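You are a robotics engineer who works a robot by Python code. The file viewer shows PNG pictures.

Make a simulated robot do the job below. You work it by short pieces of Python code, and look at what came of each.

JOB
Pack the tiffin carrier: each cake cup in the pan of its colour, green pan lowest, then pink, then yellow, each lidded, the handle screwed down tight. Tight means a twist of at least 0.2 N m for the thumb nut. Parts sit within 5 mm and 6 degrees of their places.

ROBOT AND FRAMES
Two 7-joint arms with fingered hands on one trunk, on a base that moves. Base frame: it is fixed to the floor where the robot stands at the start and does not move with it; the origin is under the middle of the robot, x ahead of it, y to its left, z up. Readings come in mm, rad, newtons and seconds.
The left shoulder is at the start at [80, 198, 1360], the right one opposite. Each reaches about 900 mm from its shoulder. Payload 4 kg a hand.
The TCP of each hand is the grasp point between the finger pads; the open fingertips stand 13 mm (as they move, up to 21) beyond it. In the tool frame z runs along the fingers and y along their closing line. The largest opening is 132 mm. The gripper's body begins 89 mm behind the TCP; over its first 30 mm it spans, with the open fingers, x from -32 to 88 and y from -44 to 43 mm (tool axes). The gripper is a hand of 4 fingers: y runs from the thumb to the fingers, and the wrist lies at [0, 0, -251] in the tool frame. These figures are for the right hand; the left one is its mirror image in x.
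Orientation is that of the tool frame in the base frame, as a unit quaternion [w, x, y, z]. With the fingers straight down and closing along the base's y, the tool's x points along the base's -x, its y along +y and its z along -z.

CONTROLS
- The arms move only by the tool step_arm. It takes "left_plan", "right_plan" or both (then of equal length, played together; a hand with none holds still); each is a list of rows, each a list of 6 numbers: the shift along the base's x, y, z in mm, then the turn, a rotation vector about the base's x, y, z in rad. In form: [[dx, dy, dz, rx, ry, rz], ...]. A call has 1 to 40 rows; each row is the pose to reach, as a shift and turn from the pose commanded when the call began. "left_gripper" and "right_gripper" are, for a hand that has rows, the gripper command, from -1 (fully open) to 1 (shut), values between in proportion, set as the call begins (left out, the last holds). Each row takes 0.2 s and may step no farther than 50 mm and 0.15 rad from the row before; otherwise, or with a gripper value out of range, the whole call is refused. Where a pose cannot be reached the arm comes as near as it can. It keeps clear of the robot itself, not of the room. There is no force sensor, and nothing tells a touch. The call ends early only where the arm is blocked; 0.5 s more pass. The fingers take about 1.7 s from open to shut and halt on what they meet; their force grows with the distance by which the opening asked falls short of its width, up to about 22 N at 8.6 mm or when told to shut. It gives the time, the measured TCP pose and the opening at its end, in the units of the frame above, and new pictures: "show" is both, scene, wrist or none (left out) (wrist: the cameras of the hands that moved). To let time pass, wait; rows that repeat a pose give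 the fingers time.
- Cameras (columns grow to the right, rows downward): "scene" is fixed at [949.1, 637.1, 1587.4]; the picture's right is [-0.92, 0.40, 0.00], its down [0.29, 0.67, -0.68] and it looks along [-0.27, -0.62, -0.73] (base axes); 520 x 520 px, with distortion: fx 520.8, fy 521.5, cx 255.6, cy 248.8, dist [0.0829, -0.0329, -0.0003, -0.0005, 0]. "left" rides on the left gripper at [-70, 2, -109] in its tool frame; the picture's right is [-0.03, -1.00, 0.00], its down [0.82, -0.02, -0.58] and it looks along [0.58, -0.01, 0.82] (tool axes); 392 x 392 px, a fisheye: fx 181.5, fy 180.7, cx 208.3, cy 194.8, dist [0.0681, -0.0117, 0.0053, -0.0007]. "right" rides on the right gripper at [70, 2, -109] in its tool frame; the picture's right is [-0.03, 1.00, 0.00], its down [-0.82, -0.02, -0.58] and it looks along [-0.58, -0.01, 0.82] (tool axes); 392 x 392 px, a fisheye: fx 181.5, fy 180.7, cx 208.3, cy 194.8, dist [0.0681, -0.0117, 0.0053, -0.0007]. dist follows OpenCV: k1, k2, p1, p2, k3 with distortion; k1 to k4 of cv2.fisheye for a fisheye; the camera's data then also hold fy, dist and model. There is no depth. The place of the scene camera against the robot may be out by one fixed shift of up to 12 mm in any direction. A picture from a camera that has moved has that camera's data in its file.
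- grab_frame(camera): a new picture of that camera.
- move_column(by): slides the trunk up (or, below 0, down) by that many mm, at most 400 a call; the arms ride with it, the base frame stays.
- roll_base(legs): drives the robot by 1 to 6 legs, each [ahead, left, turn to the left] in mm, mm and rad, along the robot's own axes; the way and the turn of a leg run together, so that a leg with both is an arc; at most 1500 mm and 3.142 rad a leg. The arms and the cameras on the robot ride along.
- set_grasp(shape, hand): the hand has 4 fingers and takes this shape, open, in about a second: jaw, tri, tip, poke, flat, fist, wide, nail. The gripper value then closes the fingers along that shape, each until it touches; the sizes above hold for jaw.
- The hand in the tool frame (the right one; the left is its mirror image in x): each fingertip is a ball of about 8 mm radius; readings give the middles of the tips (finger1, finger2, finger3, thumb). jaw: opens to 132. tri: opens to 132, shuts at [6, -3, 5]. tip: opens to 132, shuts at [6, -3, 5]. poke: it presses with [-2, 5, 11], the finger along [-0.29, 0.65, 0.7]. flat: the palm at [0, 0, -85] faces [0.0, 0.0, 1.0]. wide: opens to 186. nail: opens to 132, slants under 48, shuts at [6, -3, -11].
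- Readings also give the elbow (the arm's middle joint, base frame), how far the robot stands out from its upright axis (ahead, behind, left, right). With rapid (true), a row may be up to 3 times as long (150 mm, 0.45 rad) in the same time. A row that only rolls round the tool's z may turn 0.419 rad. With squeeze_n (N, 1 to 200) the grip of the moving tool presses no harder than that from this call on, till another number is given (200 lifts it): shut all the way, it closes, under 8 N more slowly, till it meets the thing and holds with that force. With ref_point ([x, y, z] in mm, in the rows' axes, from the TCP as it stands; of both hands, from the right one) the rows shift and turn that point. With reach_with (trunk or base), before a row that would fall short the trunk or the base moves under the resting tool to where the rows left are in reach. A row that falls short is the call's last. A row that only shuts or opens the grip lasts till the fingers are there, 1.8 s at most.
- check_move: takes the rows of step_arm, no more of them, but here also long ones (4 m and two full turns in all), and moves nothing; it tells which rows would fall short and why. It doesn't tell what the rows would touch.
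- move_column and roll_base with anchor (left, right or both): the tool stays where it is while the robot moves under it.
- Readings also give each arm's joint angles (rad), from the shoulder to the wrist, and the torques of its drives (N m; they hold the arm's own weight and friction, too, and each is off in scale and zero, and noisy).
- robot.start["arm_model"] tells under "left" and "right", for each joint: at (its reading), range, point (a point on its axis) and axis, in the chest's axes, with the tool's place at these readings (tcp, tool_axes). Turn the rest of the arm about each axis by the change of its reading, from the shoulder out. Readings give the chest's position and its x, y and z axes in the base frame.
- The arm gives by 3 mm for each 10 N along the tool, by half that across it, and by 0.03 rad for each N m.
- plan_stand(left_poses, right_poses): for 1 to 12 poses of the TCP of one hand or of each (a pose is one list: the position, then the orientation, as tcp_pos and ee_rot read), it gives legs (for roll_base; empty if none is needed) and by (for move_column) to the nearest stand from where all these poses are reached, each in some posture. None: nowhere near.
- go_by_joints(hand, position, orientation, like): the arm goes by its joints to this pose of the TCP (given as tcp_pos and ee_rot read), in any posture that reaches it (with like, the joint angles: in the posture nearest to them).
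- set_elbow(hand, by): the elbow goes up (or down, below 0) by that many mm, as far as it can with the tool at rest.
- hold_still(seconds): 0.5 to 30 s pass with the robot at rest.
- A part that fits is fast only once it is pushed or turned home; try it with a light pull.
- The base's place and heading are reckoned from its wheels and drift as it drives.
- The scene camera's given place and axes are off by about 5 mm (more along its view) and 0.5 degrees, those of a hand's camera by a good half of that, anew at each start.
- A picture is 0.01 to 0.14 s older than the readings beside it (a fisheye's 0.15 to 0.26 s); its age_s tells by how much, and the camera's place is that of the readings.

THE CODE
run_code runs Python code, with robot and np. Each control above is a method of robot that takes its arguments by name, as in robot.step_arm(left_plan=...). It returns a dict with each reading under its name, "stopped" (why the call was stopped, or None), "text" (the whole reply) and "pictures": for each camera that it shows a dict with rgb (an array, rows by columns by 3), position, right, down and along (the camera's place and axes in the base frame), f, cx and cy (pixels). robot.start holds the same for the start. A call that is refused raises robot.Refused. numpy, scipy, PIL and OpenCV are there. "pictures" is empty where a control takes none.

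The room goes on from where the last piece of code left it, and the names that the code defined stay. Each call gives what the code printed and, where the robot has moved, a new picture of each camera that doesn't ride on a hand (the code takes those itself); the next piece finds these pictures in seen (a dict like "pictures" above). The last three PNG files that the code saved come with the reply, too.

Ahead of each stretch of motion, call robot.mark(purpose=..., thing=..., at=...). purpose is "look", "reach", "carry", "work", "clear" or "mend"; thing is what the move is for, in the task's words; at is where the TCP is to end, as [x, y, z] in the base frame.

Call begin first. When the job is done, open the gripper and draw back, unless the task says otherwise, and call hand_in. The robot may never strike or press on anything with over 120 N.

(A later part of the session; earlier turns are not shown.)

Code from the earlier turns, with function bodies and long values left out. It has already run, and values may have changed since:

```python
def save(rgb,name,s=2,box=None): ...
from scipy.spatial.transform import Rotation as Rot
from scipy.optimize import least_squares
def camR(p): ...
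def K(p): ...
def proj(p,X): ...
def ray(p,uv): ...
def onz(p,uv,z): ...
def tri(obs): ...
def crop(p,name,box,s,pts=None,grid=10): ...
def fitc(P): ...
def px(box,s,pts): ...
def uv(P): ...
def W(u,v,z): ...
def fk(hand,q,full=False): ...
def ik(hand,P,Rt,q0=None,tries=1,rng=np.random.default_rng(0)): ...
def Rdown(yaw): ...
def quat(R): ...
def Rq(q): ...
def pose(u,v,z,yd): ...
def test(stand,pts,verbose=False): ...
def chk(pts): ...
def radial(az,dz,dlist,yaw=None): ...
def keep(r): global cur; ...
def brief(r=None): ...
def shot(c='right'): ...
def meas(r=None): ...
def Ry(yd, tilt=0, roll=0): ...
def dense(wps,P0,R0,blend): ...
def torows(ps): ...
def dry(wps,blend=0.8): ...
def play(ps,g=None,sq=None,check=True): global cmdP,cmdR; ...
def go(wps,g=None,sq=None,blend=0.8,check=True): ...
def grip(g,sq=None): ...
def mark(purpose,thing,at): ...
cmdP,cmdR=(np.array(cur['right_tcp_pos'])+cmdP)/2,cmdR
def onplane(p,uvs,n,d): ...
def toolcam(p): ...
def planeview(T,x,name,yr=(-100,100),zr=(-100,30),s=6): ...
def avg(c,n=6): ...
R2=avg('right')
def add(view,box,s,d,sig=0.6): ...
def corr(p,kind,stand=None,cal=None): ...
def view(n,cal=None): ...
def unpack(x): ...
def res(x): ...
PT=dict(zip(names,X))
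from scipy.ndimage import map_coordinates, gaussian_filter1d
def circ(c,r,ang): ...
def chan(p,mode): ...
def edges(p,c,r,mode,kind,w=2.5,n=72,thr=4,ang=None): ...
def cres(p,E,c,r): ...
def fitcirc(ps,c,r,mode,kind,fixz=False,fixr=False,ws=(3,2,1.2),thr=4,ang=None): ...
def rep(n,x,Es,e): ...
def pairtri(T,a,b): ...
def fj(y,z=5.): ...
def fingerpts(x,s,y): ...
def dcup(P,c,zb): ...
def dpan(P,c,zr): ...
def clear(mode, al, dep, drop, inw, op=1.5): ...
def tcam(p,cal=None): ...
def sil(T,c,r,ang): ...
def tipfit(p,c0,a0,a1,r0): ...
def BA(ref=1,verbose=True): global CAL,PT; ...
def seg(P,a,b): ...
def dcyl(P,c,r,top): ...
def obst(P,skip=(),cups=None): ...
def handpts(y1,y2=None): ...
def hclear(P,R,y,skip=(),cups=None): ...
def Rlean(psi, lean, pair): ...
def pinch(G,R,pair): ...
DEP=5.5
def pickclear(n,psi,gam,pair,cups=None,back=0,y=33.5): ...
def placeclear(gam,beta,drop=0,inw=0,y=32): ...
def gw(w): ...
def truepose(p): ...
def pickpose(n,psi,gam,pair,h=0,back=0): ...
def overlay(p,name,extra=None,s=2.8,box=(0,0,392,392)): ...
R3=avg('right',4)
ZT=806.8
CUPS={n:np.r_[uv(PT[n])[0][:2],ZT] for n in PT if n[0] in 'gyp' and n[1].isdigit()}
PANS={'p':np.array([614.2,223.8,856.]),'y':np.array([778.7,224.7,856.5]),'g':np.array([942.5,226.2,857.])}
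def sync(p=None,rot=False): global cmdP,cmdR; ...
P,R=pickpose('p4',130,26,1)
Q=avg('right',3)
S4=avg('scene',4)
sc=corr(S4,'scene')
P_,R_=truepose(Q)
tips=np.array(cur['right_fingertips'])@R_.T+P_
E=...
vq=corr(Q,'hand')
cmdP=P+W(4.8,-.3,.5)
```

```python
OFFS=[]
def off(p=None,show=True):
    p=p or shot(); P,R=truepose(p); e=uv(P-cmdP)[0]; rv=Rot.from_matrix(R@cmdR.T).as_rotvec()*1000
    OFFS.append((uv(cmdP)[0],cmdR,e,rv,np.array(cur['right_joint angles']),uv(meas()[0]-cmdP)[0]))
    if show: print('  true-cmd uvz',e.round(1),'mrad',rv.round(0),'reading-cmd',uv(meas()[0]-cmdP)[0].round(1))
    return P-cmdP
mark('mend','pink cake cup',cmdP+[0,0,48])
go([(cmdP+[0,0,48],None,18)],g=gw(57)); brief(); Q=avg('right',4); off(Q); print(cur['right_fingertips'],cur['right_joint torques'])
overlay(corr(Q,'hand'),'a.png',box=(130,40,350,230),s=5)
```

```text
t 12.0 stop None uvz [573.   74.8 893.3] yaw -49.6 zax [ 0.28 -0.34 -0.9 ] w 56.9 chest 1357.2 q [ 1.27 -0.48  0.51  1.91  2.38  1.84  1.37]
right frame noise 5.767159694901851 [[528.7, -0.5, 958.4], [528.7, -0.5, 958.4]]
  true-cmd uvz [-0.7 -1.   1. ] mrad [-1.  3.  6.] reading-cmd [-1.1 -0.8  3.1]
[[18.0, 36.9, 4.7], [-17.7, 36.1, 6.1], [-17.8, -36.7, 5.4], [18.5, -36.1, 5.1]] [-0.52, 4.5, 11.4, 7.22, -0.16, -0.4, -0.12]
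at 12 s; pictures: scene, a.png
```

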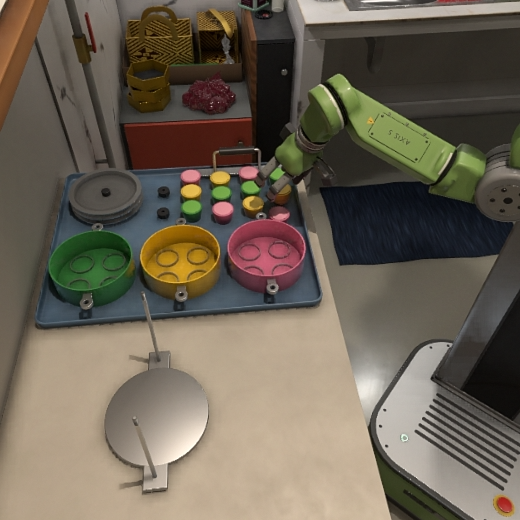

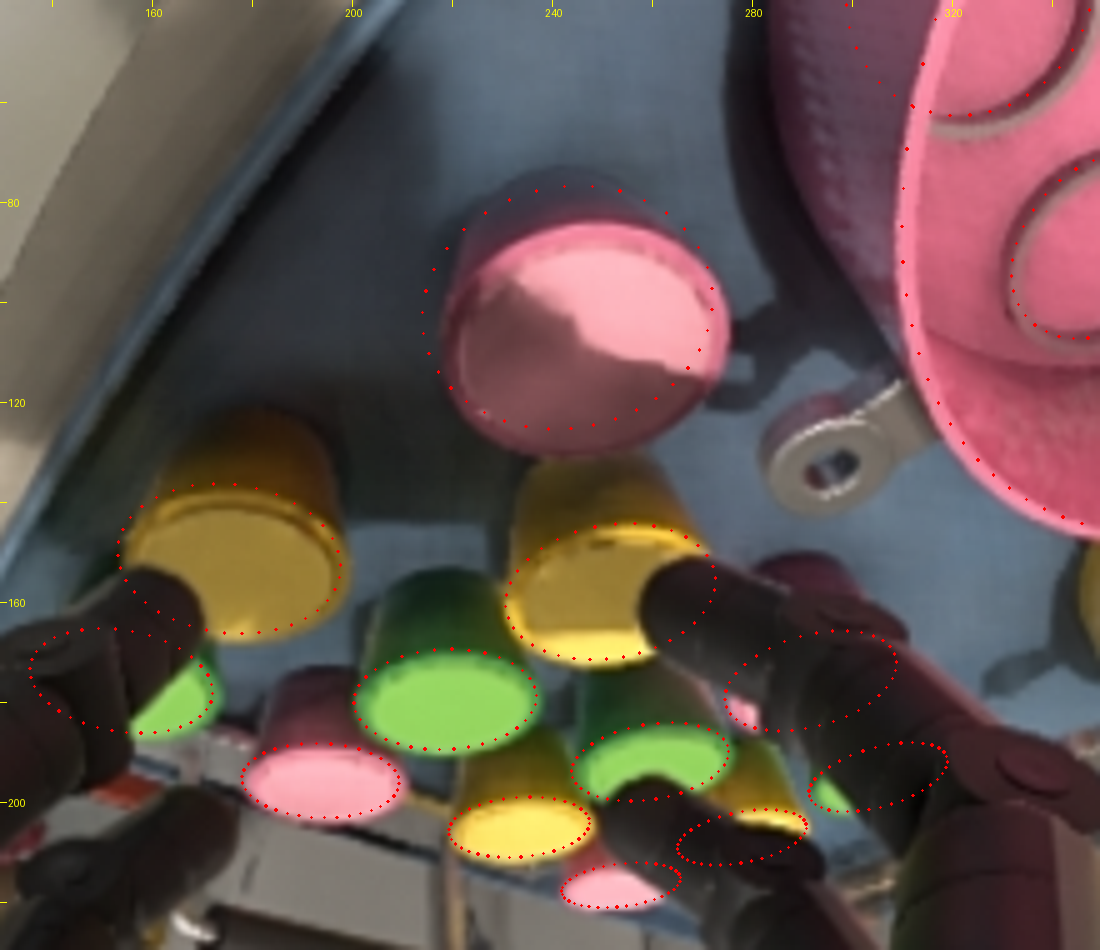

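```python
def cedges(p,pts,nn,w,thr=3):
    s=np.arange(-w-3,w+3.01,.1); I=np.sqrt(p['rgb'].astype(float))*16; out=[]
    for k,(a,b) in enumerate(zip(pts,nn)):
        if not(4<a[0]<I.shape[1]-5 and 4<a[1]<I.shape[0]-5): continue
        if p['model']=='fisheye' and np.hypot(a[0]-p['cx'],a[1]-p['cy'])>208: continue
        g=np.sqrt(sum(gaussian_filter1d(map_coordinates(I[:,:,c],[a[1]+b[1]*s,a[0]+b[0]*s],order=1,mode='nearest'),6,order=1)**2 for c in range(3)))*10
        i=np.argmax(np.where(abs(s)<=w,g,-1))
        if g[i]>thr and abs(s[i])<w-.15: out.append(np.r_[a+b*s[i],k])
    return np.array(out).reshape(-1,3)
def fingermask(p,pts,pad=1.5):
    # True where a finger hides the picture point
    T=tcam(p); d=ray(T,pts); tips=np.array(p['st']['right_fingertips']); hid=np.zeros(len(pts),bool)
    for t in tips:
        F,r=fingerpts(18*np.sign(t[0]),np.sign(t[1]),abs(t[1])); F=F-T['position']; D=np.linalg.norm(F,axis=1)
        ang=np.arccos(np.clip(d@(F/D[:,None]).T,-1,1)); hid|=(ang<(r+pad+np.r_[np.linspace(0,2.5,9),np.full(18,3)])/D).any(1)
    return hid|(pts[:,1]>308)
def fitdisc(p,c,r,n=(0,0,1),ws=(5,3,1.5),free='xy',mask=True,ang=None):
    x=np.r_[c,r].astype(float); ang=np.linspace(0,2*np.pi,90,endpoint=False) if ang is None else ang; n=np.array(n,float)
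    a=np.cross(n,[0,1,0]); a/=np.linalg.norm(a); b=np.cross(n,a); idx=['xyzr'.index(k) for k in free]
    def curve(x,an,dr=0): return proj(p,x[:3]+(x[3]+dr)*(np.cos(an)[:,None]*a+np.sin(an)[:,None]*b))
    for w in ws:
        q=curve(x,ang); t=curve(x,ang+.01)-q; nn=np.c_[t[:,1],-t[:,0]]; nn/=np.linalg.norm(nn,axis=1)[:,None]
        ok=~fingermask(p,q) if mask else np.ones(len(q),bool)
        E=cedges(p,q[ok],nn[ok],w); k=E[:,2].astype(int); an=ang[ok][k]; N=nn[ok][k]
        def f(y): z=x.copy(); z[idx]=y; return ((curve(z,an)-E[:,:2])*N).sum(1)
        o=least_squares(f,x[idx],loss='cauchy',f_scale=.35 if w<2 else .8); x[idx]=o.x
    return x,len(E),round(float(np.median(abs(o.fun))),2),curve(x,ang)
vq=corr(Q,'hand'); allp=[]
for n,c0 in (('p4',(577,112)),('y3',None),('y4',None),('g3',None),('p2',None)):
    c=CUPS[n] if c0 is None else c0; x,k,e,cv=fitdisc(vq,W(c[0],c[1],834.6),22.3,free='xyr'); print(n,uv(x[:3]).round(1),x[3].round(1),k,e,CUPS[n]); allp.append(cv)
    if n=='p4': CUPS['p4'][:2]=uv(x[:3])[0,:2]; allp.append(proj(vq,circ(np.r_[x[:2],ZT],17.3,np.linspace(0,6.28,40))))
crop(Q,'a.png',(140,60,300,210),7,np.concatenate(allp))
for pair in (1,-1):
  for gam in (10,18,26,34): print(pair,gam,[(float(a[0]),a[1],b) for a,b in sorted([(pickclear('p4',psi,gam,pair,None,0,35),psi) for psi in range(-180,180,10)],reverse=True)[:5]])
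```

```text
p4 [[577.8 111.9 834.6]] 22.6 81 0.1 [571.2 114.3 806.8]
y3 [[562.8  33.1 834.6]] 22.7 70 0.11 [560.61  33.85 806.8 ]
y4 [[628.7  74.1 834.6]] 23.0 53 0.07 [627.32  74.47 806.8 ]
g3 [[628.9  21.8 834.6]] 22.6 86 0.11 [627.16  22.68 806.8 ]
p2 [[629.3 -30.  834.6]] 22.7 88 0.17 [626.8  -29.41 806.8 ]
1 10 [(-1.3, 'y4', 30), (-2.2, 'y4', 70), (-3.1, 'panp', 20), (-4.9, 'y4', 40), (-4.9, 'y4', -150)]
1 18 [(-1.8, 'y4', 70), (-2.1, 'y4', 30), (-2.3, 'y4', 80), (-3.2, 'earp', 90), (-4.5, 'panp', -150)]
1 26 [(1.9, 'earp', 80), (-1.4, 'y4', 70), (-4.0, 'panp', 30), (-4.8, 'earp', 90), (-5.3, 'y4', 60)]
1 34 [(-0.3, 'earp', 80), (-1.0, 'y4', 70), (-5.2, 'y4', 60), (-6.2, 'earp', 90), (-6.3, 'y4', -130)]
-1 10 [(-1.3, 'y4', 30), (-2.2, 'y4', 70), (-3.1, 'panp', 20), (-4.9, 'y4', 40), (-4.9, 'y4', -150)]
-1 18 [(-1.8, 'y4', 70), (-2.1, 'y4', 30), (-2.3, 'y4', 80), (-3.2, 'earp', 90), (-4.5, 'panp', -150)]
-1 26 [(1.9, 'earp', 80), (-1.4, 'y4', 70), (-4.0, 'panp', 30), (-4.8, 'earp', 90), (-5.3, 'y4', 60)]
-1 34 [(-0.3, 'earp', 80), (-1.0, 'y4', 70), (-5.2, 'y4', 60), (-6.2, 'earp', 90), (-6.3, 'y4', -130)]
at 12 s; pictures: a.png
```

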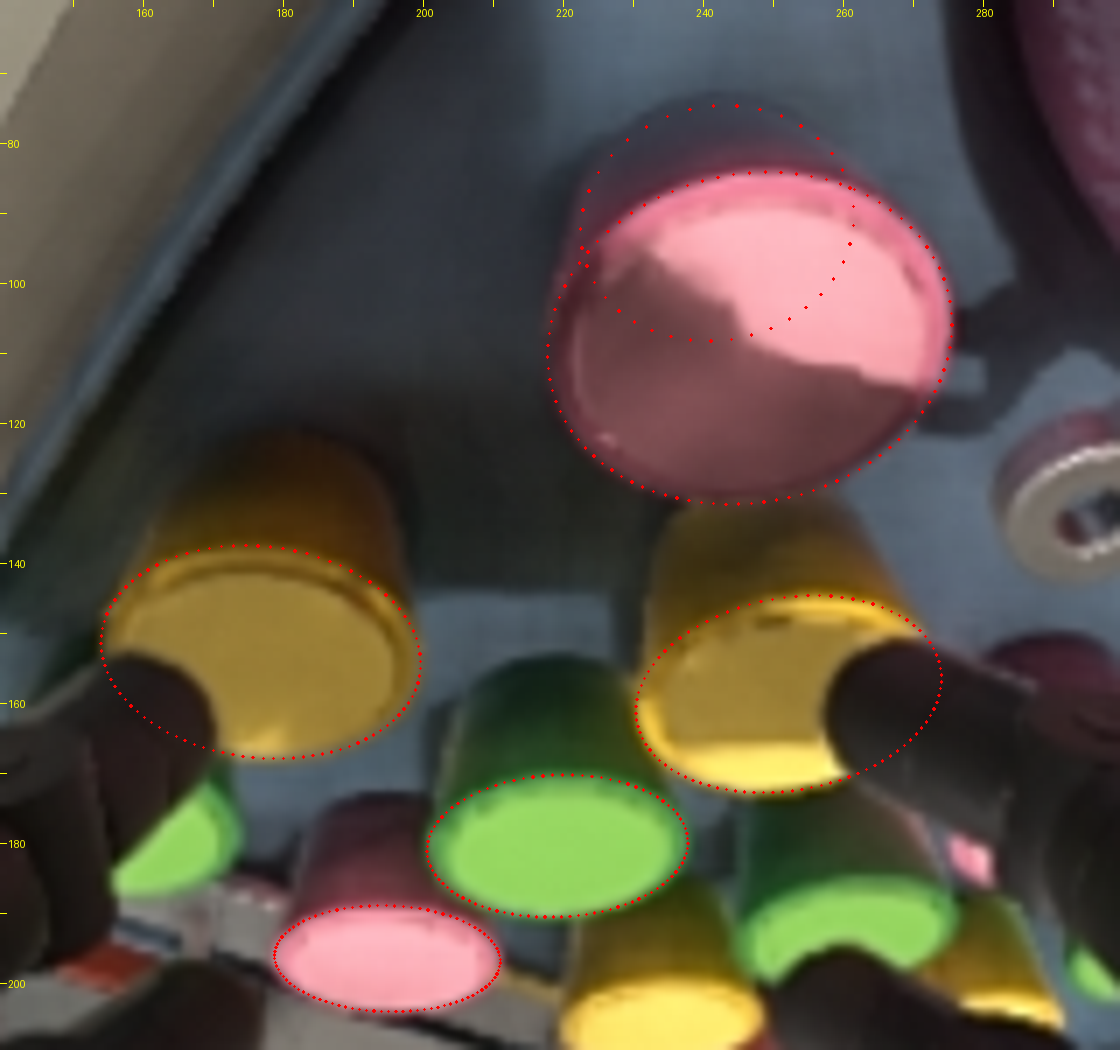

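```python
def dcup(P,c,zb):
    rho=np.hypot(P[:,0]-c[0],P[:,1]-c[1]); h=P[:,2]-zb
    a=(rho-17.5-5.3*np.clip(h,0,25)/25)*.98; b=h-28.7
    return np.where((a>-1)&(b>-1),np.hypot(a+1,b+1)-1,np.maximum(a,b))
for n,d in (('y3',(561.8,33.6)),('y4',(627.7,74.4)),('g3',(628,22.5)),('p2',(628,-29.5)),('p4',(576.8,112.3)),('g1',(561.7,-18.2))): CUPS[n][:2]=d
def best(n,cs,gams=(30,37),pair=-1,step=5,y=35):
    out=[]
    for gam in gams:
        L=[(pickclear(n,psi,gam,pair,cs,0,y),psi) for psi in range(-180,180,step)]; v=np.array([l[0][0] for l in L])
        pk=[i for i in range(len(v)) if v[i]>=v[i-1] and v[i]>v[(i+1)%len(v)] and v[i]>1]
        out.append((gam,[(L[i][1],float(v[i])) for i in pk]))
    return out
for n in CUPS: print(n,best(n,CUPS))
```

```text
g1 [(30, [(-140, 2.0), (-55, 3.8), (-45, 3.7), (50, 1.5), (100, 4.1), (130, 3.8)]), (37, [(-135, 2.4), (-60, 4.2), (-40, 2.6), (100, 3.0), (125, 5.6)])]
g2 [(30, [(-120, 3.0), (-55, 3.3), (50, 2.2), (135, 1.3)]), (37, [(-120, 2.9), (-55, 2.8)])]
g3 [(30, [(-130, 1.5), (-45, 1.5), (60, 3.1), (125, 3.8)]), (37, [(60, 2.9), (125, 3.5)])]
g4 [(30, [(-130, 1.2), (-80, 1.4), (60, 3.8), (120, 3.8)]), (37, [(-80, 2.6), (50, 7.3), (115, 1.5)])]
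p1 [(30, [(-135, 3.8), (-55, 3.8), (55, 4.5), (120, 5.9)]), (37, [(-140, 3.1), (-60, 3.8), (55, 7.3), (125, 3.9)])]
p2 [(30, []), (37, [])]
p3 [(30, [(-125, 4.3), (-55, 4.2), (45, 3.7), (140, 2.5)]), (37, [(-125, 6.4), (-55, 5.3), (40, 2.2), (140, 2.5)])]
p4 [(30, [(75, 2.0)]), (37, [(75, 1.5)])]
y1 [(30, [(-120, 3.1)]), (37, [(-120, 2.9)])]
y2 [(30, [(-130, 2.2), (-80, 4.8), (-50, 3.8), (60, 3.8), (125, 3.8)]), (37, [(-80, 3.0), (-55, 5.9), (60, 5.9), (120, 4.6)])]
y3 [(30, [(-120, 4.4), (-60, 4.9), (45, 3.8), (105, 3.9), (135, 3.8)]), (37, [(-125, 6.8), (-60, 4.0), (40, 2.7), (100, 2.9), (130, 7.5)])]
y4 [(30, [(-100, 3.2), (125, 3.8), (135, 3.4)]), (37, [(-100, 1.8), (125, 3.3), (140, 2.5)])]
at 12 s; pictures: none, as the robot has not moved
```

```python
def pic(n=4):
    shot(); ps=[shot() for i in range(n)]; p=ps[-1]; p['rgb']=np.round(np.mean([q['rgb'] for q in ps],0)).astype(np.uint8); return p
RL=22.7; HL=27.8
def seecup(Q,n,name=None):
    vq=corr(Q,'hand'); c=CUPS[n]; z0=c[2]+HL
    x,k,e,cv=fitdisc(vq,W(c[0],c[1],z0),RL,free='xy',ws=(7,4,2,1.5))
    x2,k2,e2,cv=fitdisc(vq,x[:3],RL,free='xyz',ws=(1.5,1.5))
    dz=np.clip(x2[2]-z0,-2,2)*.5; x3,k3,e3,cv=fitdisc(vq,x[:3]+[0,0,dz],RL,free='xy',ws=(2,1.5))
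    print('  cup',n,uv(x3[:3])[0].round(1),'free z',round(x2[2]-z0,1),'n',k3,'res',e3,'map',c[:2].round(1))
    if name:
        m=cv.mean(0).astype(int); crop(Q,name,(m[0]-90,max(m[1]-70,0),m[0]+90,max(m[1]-70,0)+150),5,cv)
    return x3[:3]
def intool(Q,X): P,R=truepose(Q); return R.T@(np.array(X)-P)
def pickshift(Q,X,pair):
    P,R=truepose(Q); return pinch(X-[0,0,DEP-.2],R,pair)-P
HOV=20
n,psi,gam,pair='y3',130,35,1
P,R=pickpose(n,psi,gam,pair,HOV); print(pickclear(n,psi,gam,pair,None,0,35.5))
mark('reach','yellow cake cup',P-[0,0,HOV])
go([(P+[0,0,22],R,30),(P,R,14)],g=gw(55)); brief(); Q=pic(); off(Q)
X=seecup(Q,n,'a.png'); d=pickshift(Q,X,pair); print('shift',uv(d))
```

```text
(np.float64(6.4), 'g1')
t 13.5 stop None uvz [567.7  25.3 864.7] yaw -49.6 zax [ 0.37 -0.44 -0.82] w 55.2 chest 1357.2 q [ 1.41 -0.47  0.37  1.89  2.56  1.44  1.45]
  true-cmd uvz [-3.8  0.5 -0.1] mrad [-2.  3.  6.] reading-cmd [-1.8  0.8  1. ]
  cup y3 [560.   35.2 834.8] free z 0.4 n 80 res 0.25 map [561.8  33.6]
shift [[  2.06   1.22 -19.68]]
at 13 s; pictures: scene, a.png
```

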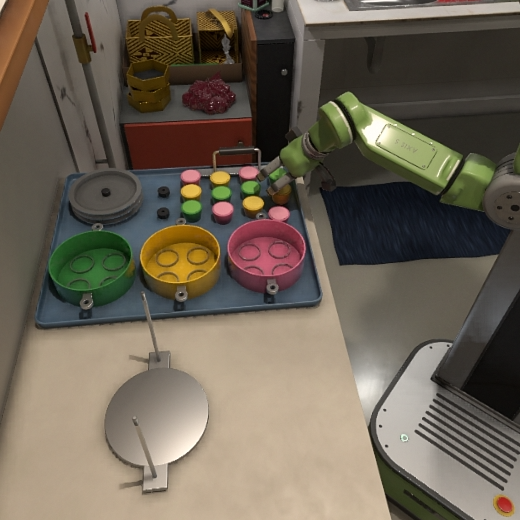

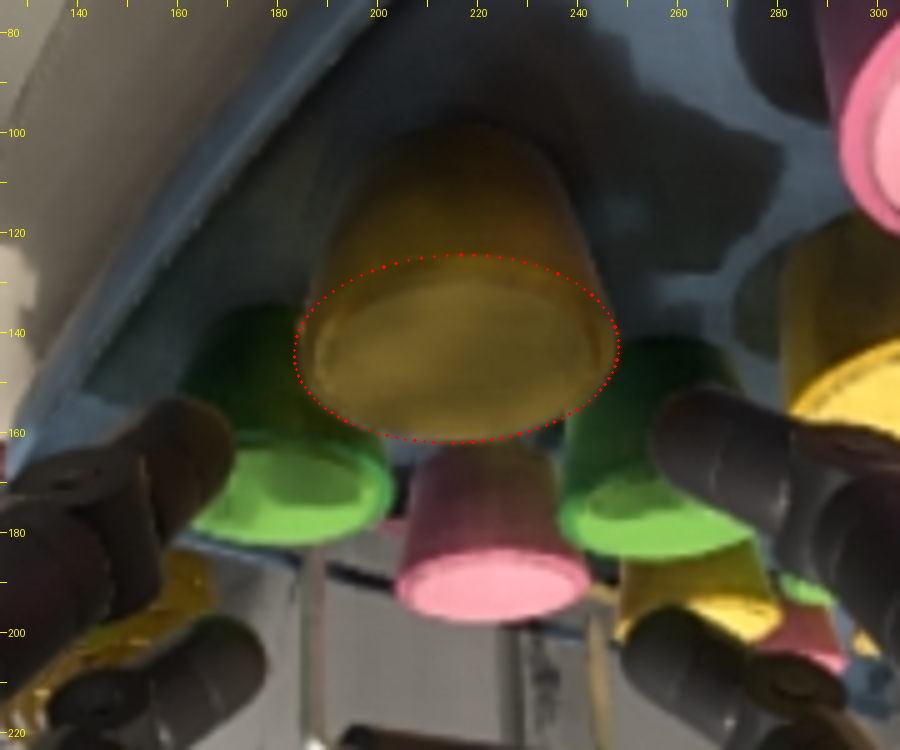

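```python
tgt=cmdP+d
go([(tgt+[0,0,16],None,6),(tgt+[0,0,8],None,7)],blend=.4); brief(); Q=pic(); off(Q); print(cur['right_fingertips'],cur['right_joint torques'])
X=seecup(Q,n,'a.png'); d=pickshift(Q,X,pair); print('shift',uv(d),'tool',intool(Q,X))
```

```text
t 14.5 stop None uvz [570.3  24.3 852.9] yaw -49.6 zax [ 0.37 -0.44 -0.82] w 55.2 chest 1357.2 q [ 1.4  -0.45  0.35  1.86  2.57  1.4   1.48]
  true-cmd uvz [-1.7 -0.4  1.6] mrad [-2.  3.  5.] reading-cmd [-1.2 -1.4  0.9]
[[17.7, 36.5, 5.6], [-18.6, 34.6, 6.0], [-17.5, -35.2, 4.8], [18.5, -36.1, 5.1]] [-0.25, 3.13, 10.57, 8.17, -0.06, -0.63, -0.15]
  cup y3 [562.1  34.  835.3] free z 1.4 n 76 res 0.24 map [561.8  33.6]
shift [[ 0.09 -0.27 -9.22]] tool [20.04 -0.09  8.36]
at 14 s; pictures: scene, a.png
```

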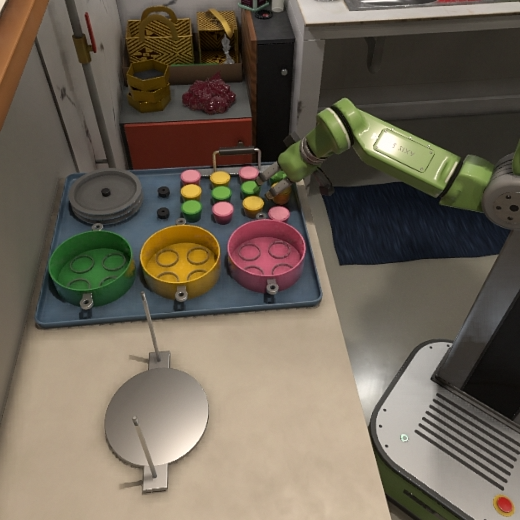

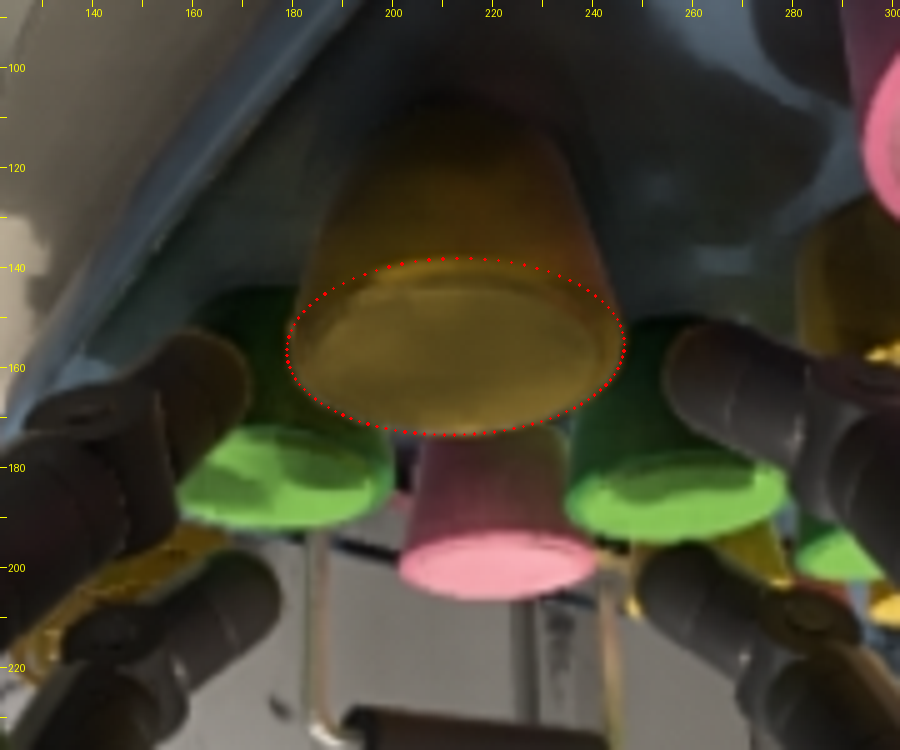

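```python
go([(cmdP+[0,0,-8.3],None,7)],blend=.4); Q=pic(); off(Q); X=seecup(Q,n); print('tool',intool(Q,X))
grip(gw(36),6); brief(); print(cur['right_fingertips'])
Q=pic(); X=seecup(Q,n,'a.png'); print('tool',intool(Q,X))
```

```text
true-cmd uvz [-2.1 -0.3  1.5] mrad [-2.  2.  5.] reading-cmd [-1.9 -1.1  1.8]
  cup y3 [561.9  35.5 834.8] free z 0.4 n 79 res 0.17 map [561.8  33.6]
tool [16.22  0.81  1.34]
t 16.7 stop None uvz [569.4  24.8 845.1] yaw -49.6 zax [ 0.37 -0.44 -0.82] w 37.4 chest 1357.2 q [ 1.4  -0.45  0.34  1.85  2.58  1.37  1.49]
[[18.3, 27.9, 4.9], [-17.9, 16.6, 2.1], [-18.5, -16.9, 1.9], [18.3, -28.7, 5.2]]
  cup y3 [564.   31.5 834.6] free z -0.1 n 56 res 0.3 map [561.8  33.6]
tool [12.43 -0.15  3.88]
at 17 s; pictures: scene, a.png
```

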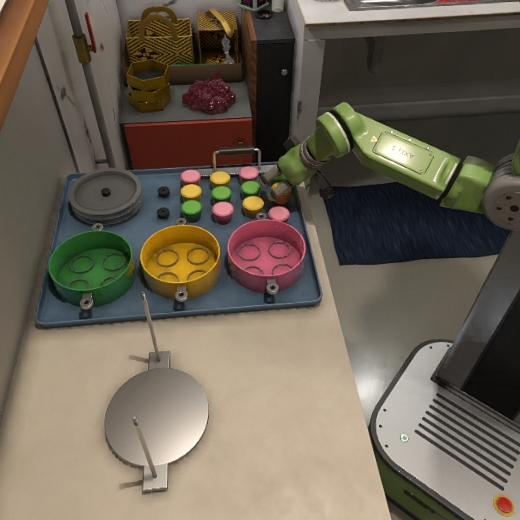

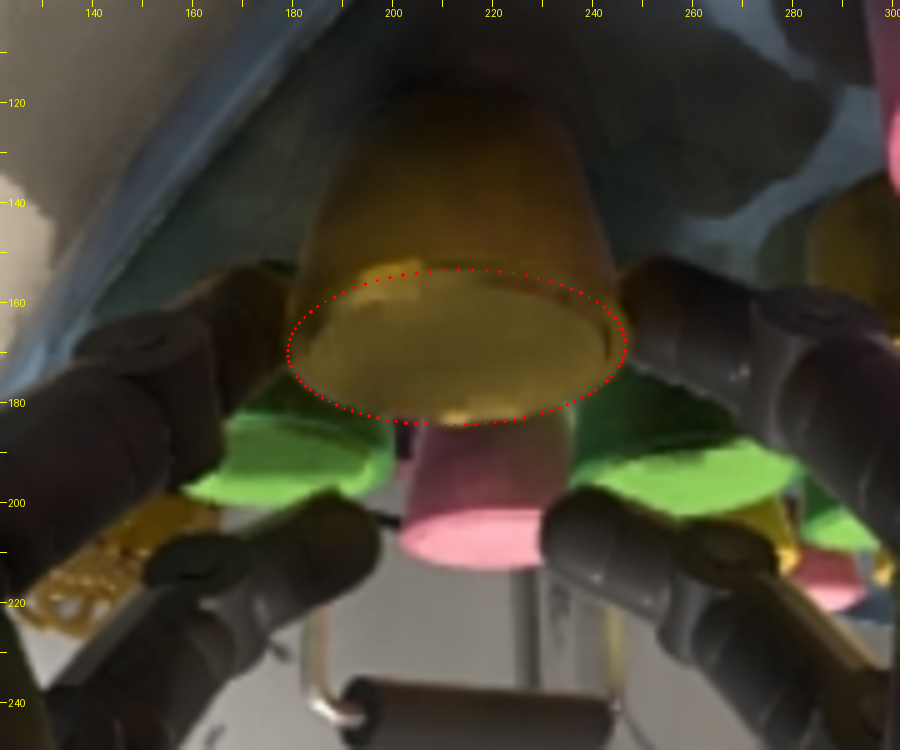

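```python
cmdP=cmdP+W(-2.1,-.8,.7)
HELD=dict(c=np.array([13.5,0,2.5]),n=cmdR.T@np.array([0,0,1.]),pair=pair,gam=gam)
ZF=809.3
def ringpos(k,su,sv): c=PANS[k]; return W(c[0]+30.3*su,c[1]+30.3*sv,c[2]-46.8)
def placepose(C,psi,beta,drop=0.7,inw=0):
    # C: ring centre on the pan's floor
    h=HELD; e=W(np.cos(np.radians(psi)),np.sin(np.radians(psi)),0); b=np.radians(beta)
    gam=np.degrees(np.arctan2(-h['n'][0]*h['pair'],-h['n'][2])); R=Rlean(psi,gam-beta,h['pair'])
    n=R@h['n']; ex=e-n*(e@n); ex/=np.linalg.norm(ex)
    L=C-e*(17.3+inw)+[0,0,drop]+17.3*ex+HL*n
    return L-R@h['c'],R
C=ringpos('y',-1,1); P,R=placepose(C,135,21); print(uv(P),HELD)
mark('carry','yellow cake cup',P)
up=cmdP+[0,0,68]
go([(cmdP+[0,0,30],None,22),(up,None,35),(P+[0,0,62],R,45),(P+[0,0,24],R,22)]); brief(); print(cur['right_fingertips'])
Q=pic(); off(Q); overlay(corr(Q,'hand'),'a.png')
```

```text
[[765.09 238.31 848.24]] {'c': array([13.5,  0. ,  2.5]), 'n': array([-0.57, -0.  , -0.82]), 'pair': 1, 'gam': 35}
t 20.3 stop None uvz [766.2 237.8 874. ] yaw -44.9 zax [ 0.17 -0.17 -0.97] w 36.7 chest 1356.6 q [0.8  0.18 0.4  1.26 2.27 2.06 1.65]
[[18.0, 29.3, 6.2], [-17.7, 24.1, 4.9], [-18.3, -23.4, 3.8], [17.4, -28.4, 6.6]]
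  true-cmd uvz [1.3 0.2 2.4] mrad [-4.  3. -0.] reading-cmd [ 1.1 -0.5  1.8]
at 20 s; pictures: scene, a.png
```

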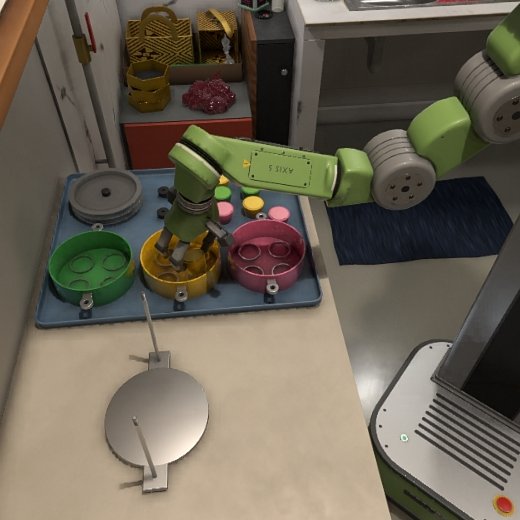

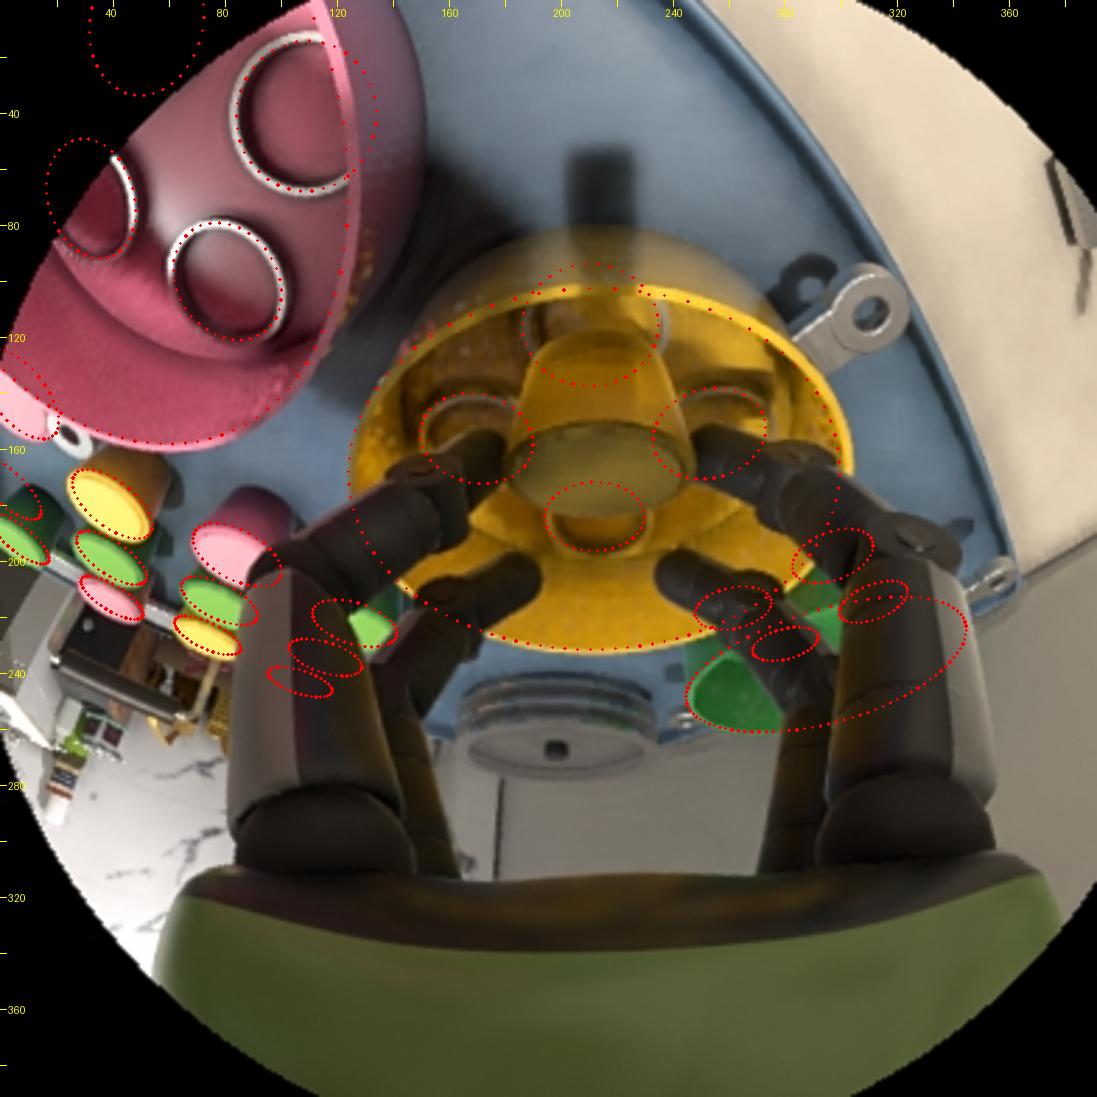

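```python
def fitmodel(p,curvefn,x0,sig,ws=(4,2.5,1.5,1.5),mask=True,thr=3):
    # curvefn(x,da) -> 3D points; da shifts them along their curves
    x=np.array(x0,float); x0=x.copy(); sig=np.array(sig,float)
    for w in ws:
        q=proj(p,curvefn(x,0)); t=proj(p,curvefn(x,.01))-q; nn=np.c_[t[:,1],-t[:,0]]; nn/=np.linalg.norm(nn,axis=1)[:,None]
        ok=np.where(~fingermask(p,q))[0] if mask else np.arange(len(q))
        E=cedges(p,q[ok],nn[ok],w,thr); k=ok[E[:,2].astype(int)]; fs=.35 if w<2 else .8
        def f(y):
            r=((proj(p,curvefn(y,0))[k]-E[:,:2])*nn[k]).sum(1)/fs
            return np.r_[np.sign(r)*np.sqrt(np.log1p(r*r))*.7,(y-x0)/sig]
        o=least_squares(f,x); x=o.x
    r=((proj(p,curvefn(x,0))[k]-E[:,:2])*nn[k]).sum(1)
    return x,len(E),round(float(np.median(abs(r))),2),proj(p,curvefn(x,0))
def cupcurve(x,da,cam=None):
    c=x[:3]; t=np.radians(x[3]); n=np.array([-np.sin(t),0,-np.cos(t)]); a=np.array([np.cos(t),0,-np.sin(t)]); b=np.array([0,1.,0])
    f=lambda c,r,an: c+r*(np.cos(an+da)[:,None]*a+np.sin(an+da)[:,None]*b)
    return np.r_[f(c,RL,np.linspace(0,6.28,70)),f(c-HL*n,17.4,np.radians(np.linspace(-60,60,24)))]
def seeheld(Q,name=None):
    h=HELD; t0=np.degrees(np.arctan2(-h['n'][0],-h['n'][2])); T=tcam(Q)
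    x,k,e,cv=fitmodel(T,cupcurve,np.r_[h['c'],t0],[3,1,1.5,6])
    print('  held',x.round(1),'was',h['c'].round(1),round(t0,1),k,e)
    if name: m=cv.mean(0).astype(int); crop(Q,name,(m[0]-70,m[1]-60,m[0]+70,m[1]+60),7,cv)
    return x
def seepan(Q,k,name=None):
    vq=corr(Q,'hand'); c=W(*PANS[k]); x=np.r_[c,73.4]
    for w in (4,2.5,1.5):
        E=edges(vq,x[:3],73.4,'lum','ridge',w,n=160); E=E[~fingermask(Q,E[:,:2])]
        o=least_squares(lambda y:np.r_[cres(vq,E,y,73.4),(y[2]-c[2])*.5],x[:3],loss='cauchy',f_scale=.5); x[:3]=o.x
    print('  pan',k,uv(x[:3])[0].round(1),'map',PANS[k],len(E),round(np.median(abs(o.fun)),2))
    if name: crop(Q,name,(60,20,360,320),3.5,np.r_[E[:,:2]])
    return x[:3]
xh=seeheld(Q,'a.png'); Cp=seepan(Q,'y','b.png')
```

```text
held [15.9  0.4 -0.9 32.8] was [13.5  0.   2.5] 35.0 60 0.36
  pan y [780.7 226.1 857.7] map [778.7 224.7 856.5] 67 0.1
at 20 s; pictures: a.png, b.png
```

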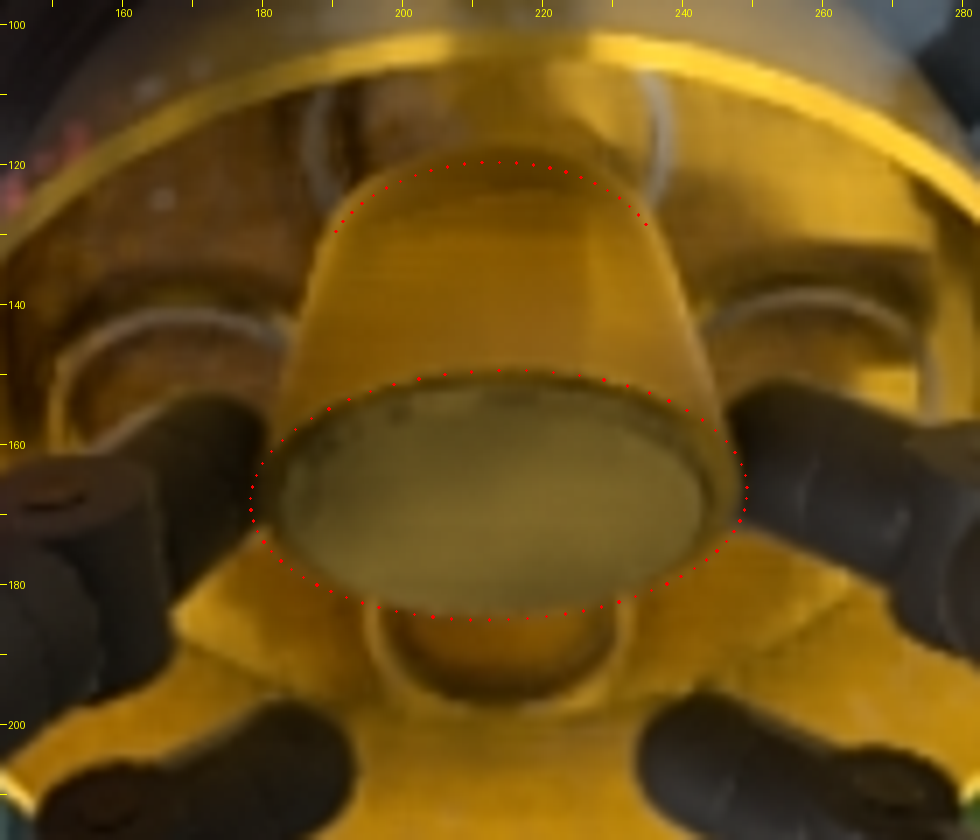

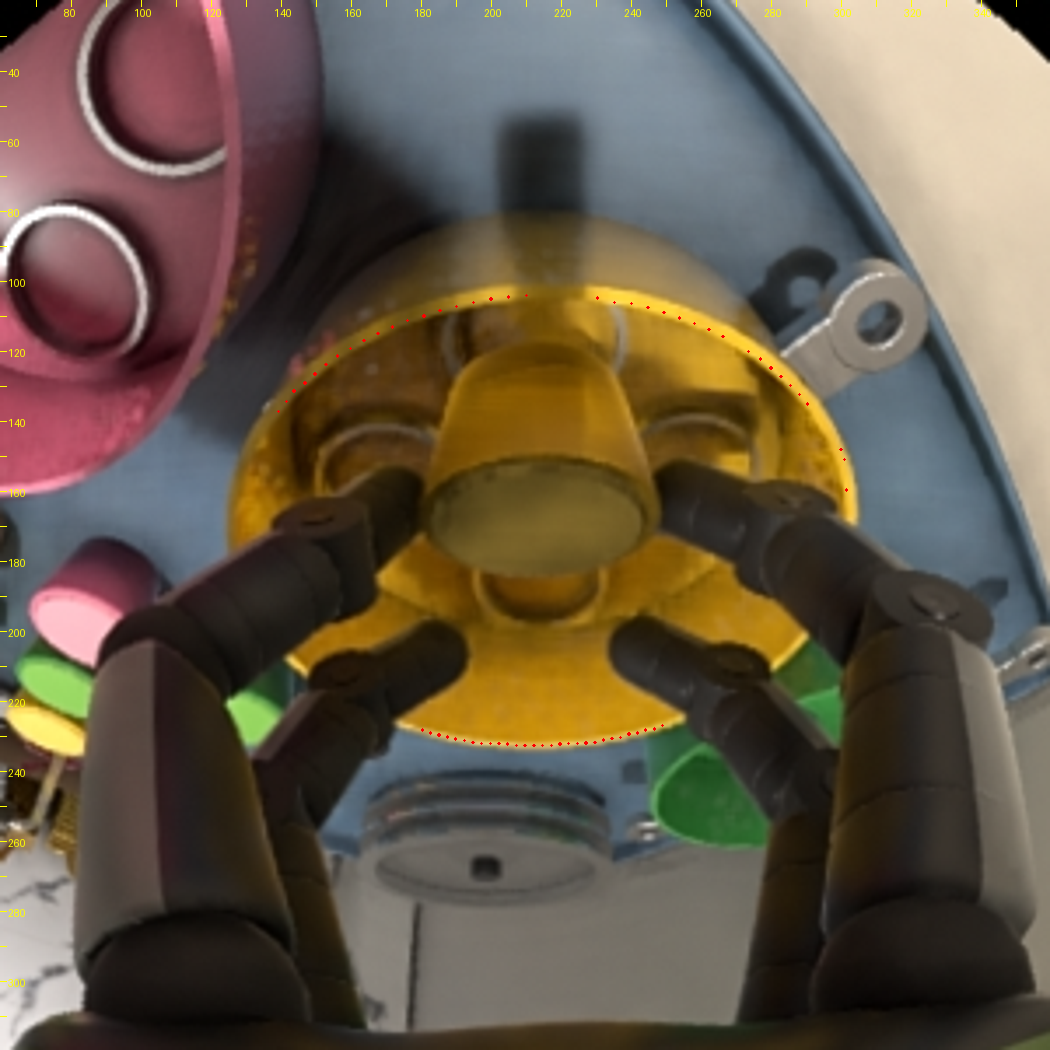

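```python
def setheld(x): t=np.radians(x[3]); HELD['c']=np.array(x[:3],float); HELD['n']=np.array([-np.sin(t),0,-np.cos(t)])
setheld([15,.4,.7,31.5])
def placeshift(Q,Cp,su,sv,beta,drop=.7,inw=0):
    psi=np.degrees(np.arctan2(sv,su)); C=Cp+W(30.3*su,30.3*sv,-46.8); P,R=placepose(C,psi,beta,drop,inw); Pc,Rc=truepose(Q)
    return cmdP+(P-Pc),R
P,R=placeshift(Q,Cp,-1,1,20); print(uv(P-cmdP))
go([(P+[0,0,10],R,10),(P,R,7)],blend=.4); brief(); print(cur['right_fingertips'],cur['right_joint torques'])
Q=pic(); off(Q); xh=seeheld(Q); Cp=seepan(Q,'y'); print('left',uv(placeshift(Q,Cp,-1,1,20)[0]-cmdP)); crop(Q,'a.png',(90,50,340,260),4.5)
```

```text
[[  1.47  -0.2  -27.28]]
t 21.8 stop None uvz [766.7 237.7 845.8] yaw -45.1 zax [ 0.14 -0.14 -0.98] w 36.7 chest 1356.6 q [0.82 0.22 0.34 1.2  2.35 1.98 1.69]
[[18.0, 29.3, 6.2], [-17.7, 24.1, 4.9], [-18.3, -23.4, 3.8], [18.2, -26.5, 6.0]] [-0.26, 12.55, 15.07, 7.32, -0.03, -0.29, -0.13]
  true-cmd uvz [0.7 0.6 2.2] mrad [-3. -1.  0.] reading-cmd [ 0.2 -0.4  0.8]
  held [15.3  0.7  1.2 29.2] was [15.   0.4  0.7] 31.5 53 0.31
  pan y [780.4 226.2 858.1] map [778.7 224.7 856.5] 76 0.1
left [[ 0.33 -0.15  0.59]]
at 22 s; pictures: scene, a.png
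```

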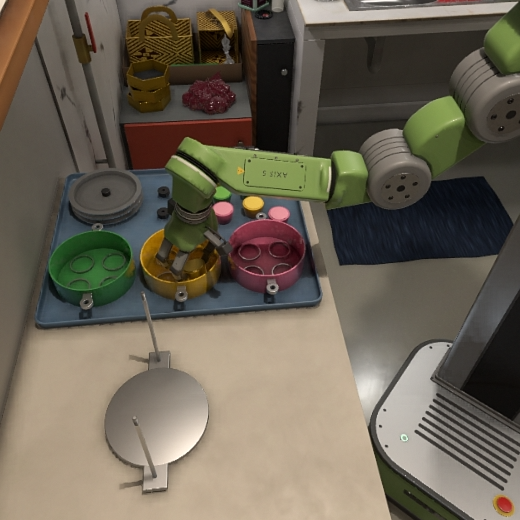

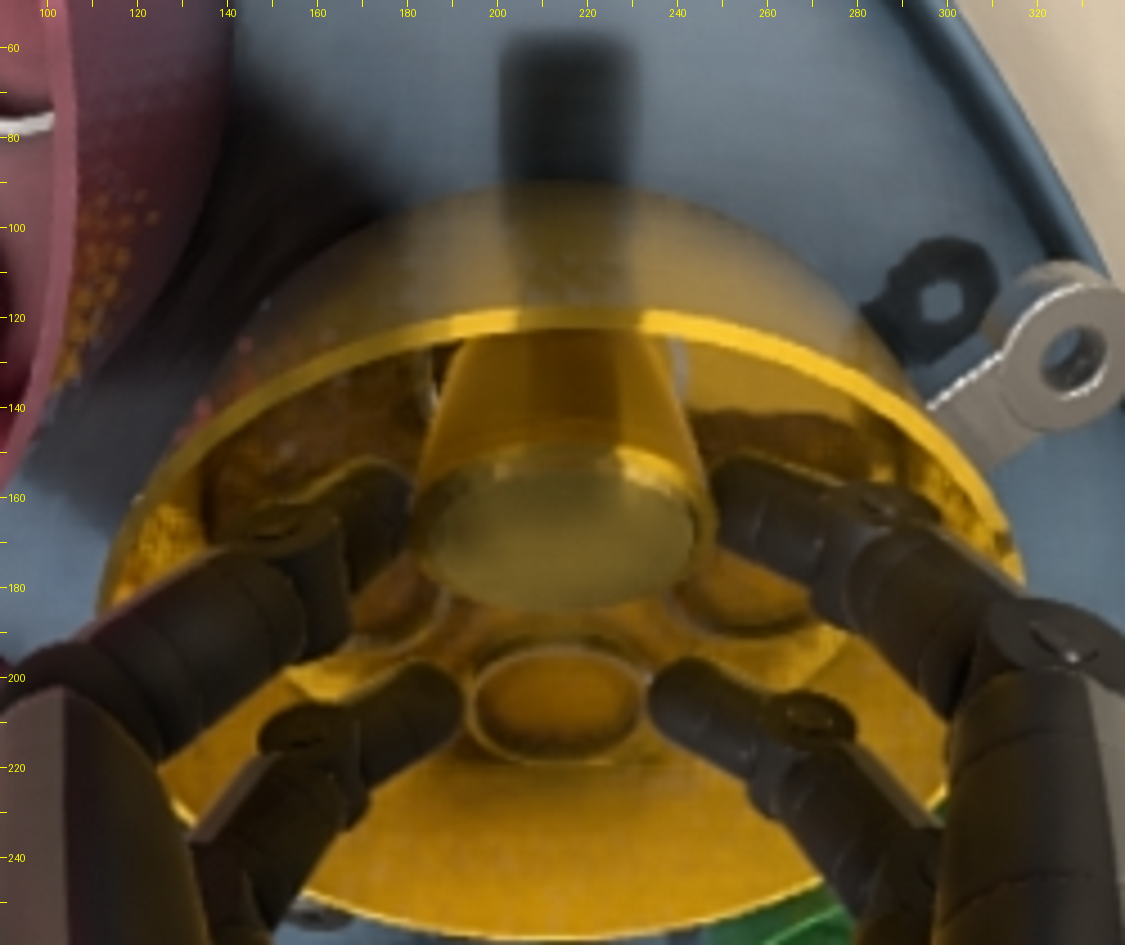

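```python
mark('clear','yellow cake cup',cmdP+[0,0,55])
grip(gw(49)); brief(); print(cur['right_fingertips'])
Q=pic(); Cp=seepan(Q,'y'); old=CUPS['y3'].copy(); CUPS['y3']=uv(Cp+W(-30.3,30.3,-46.8))[0]; X=seecup(Q,'y3','a.png'); print('off ring',uv(X)[0]-CUPS['y3'])
```

```text
t 23.1 stop None uvz [766.7 237.5 845.5] yaw -45.1 zax [ 0.14 -0.14 -0.98] w 48.5 chest 1356.6 q [0.82 0.22 0.34 1.2  2.35 1.98 1.69]
[[18.0, 33.3, 3.9], [-18.0, 32.7, 4.3], [-17.6, -31.9, 4.9], [17.5, -33.5, 5.9]]
  pan y [780.6 226.2 858.1] map [778.7 224.7 856.5] 79 0.11
  cup y3 [750.8 255.5 838.8] free z -0.6 n 63 res 0.37 map [750.3 256.5]
off ring [ 0.45 -0.99 27.52]
at 23 s; pictures: scene, a.png
```

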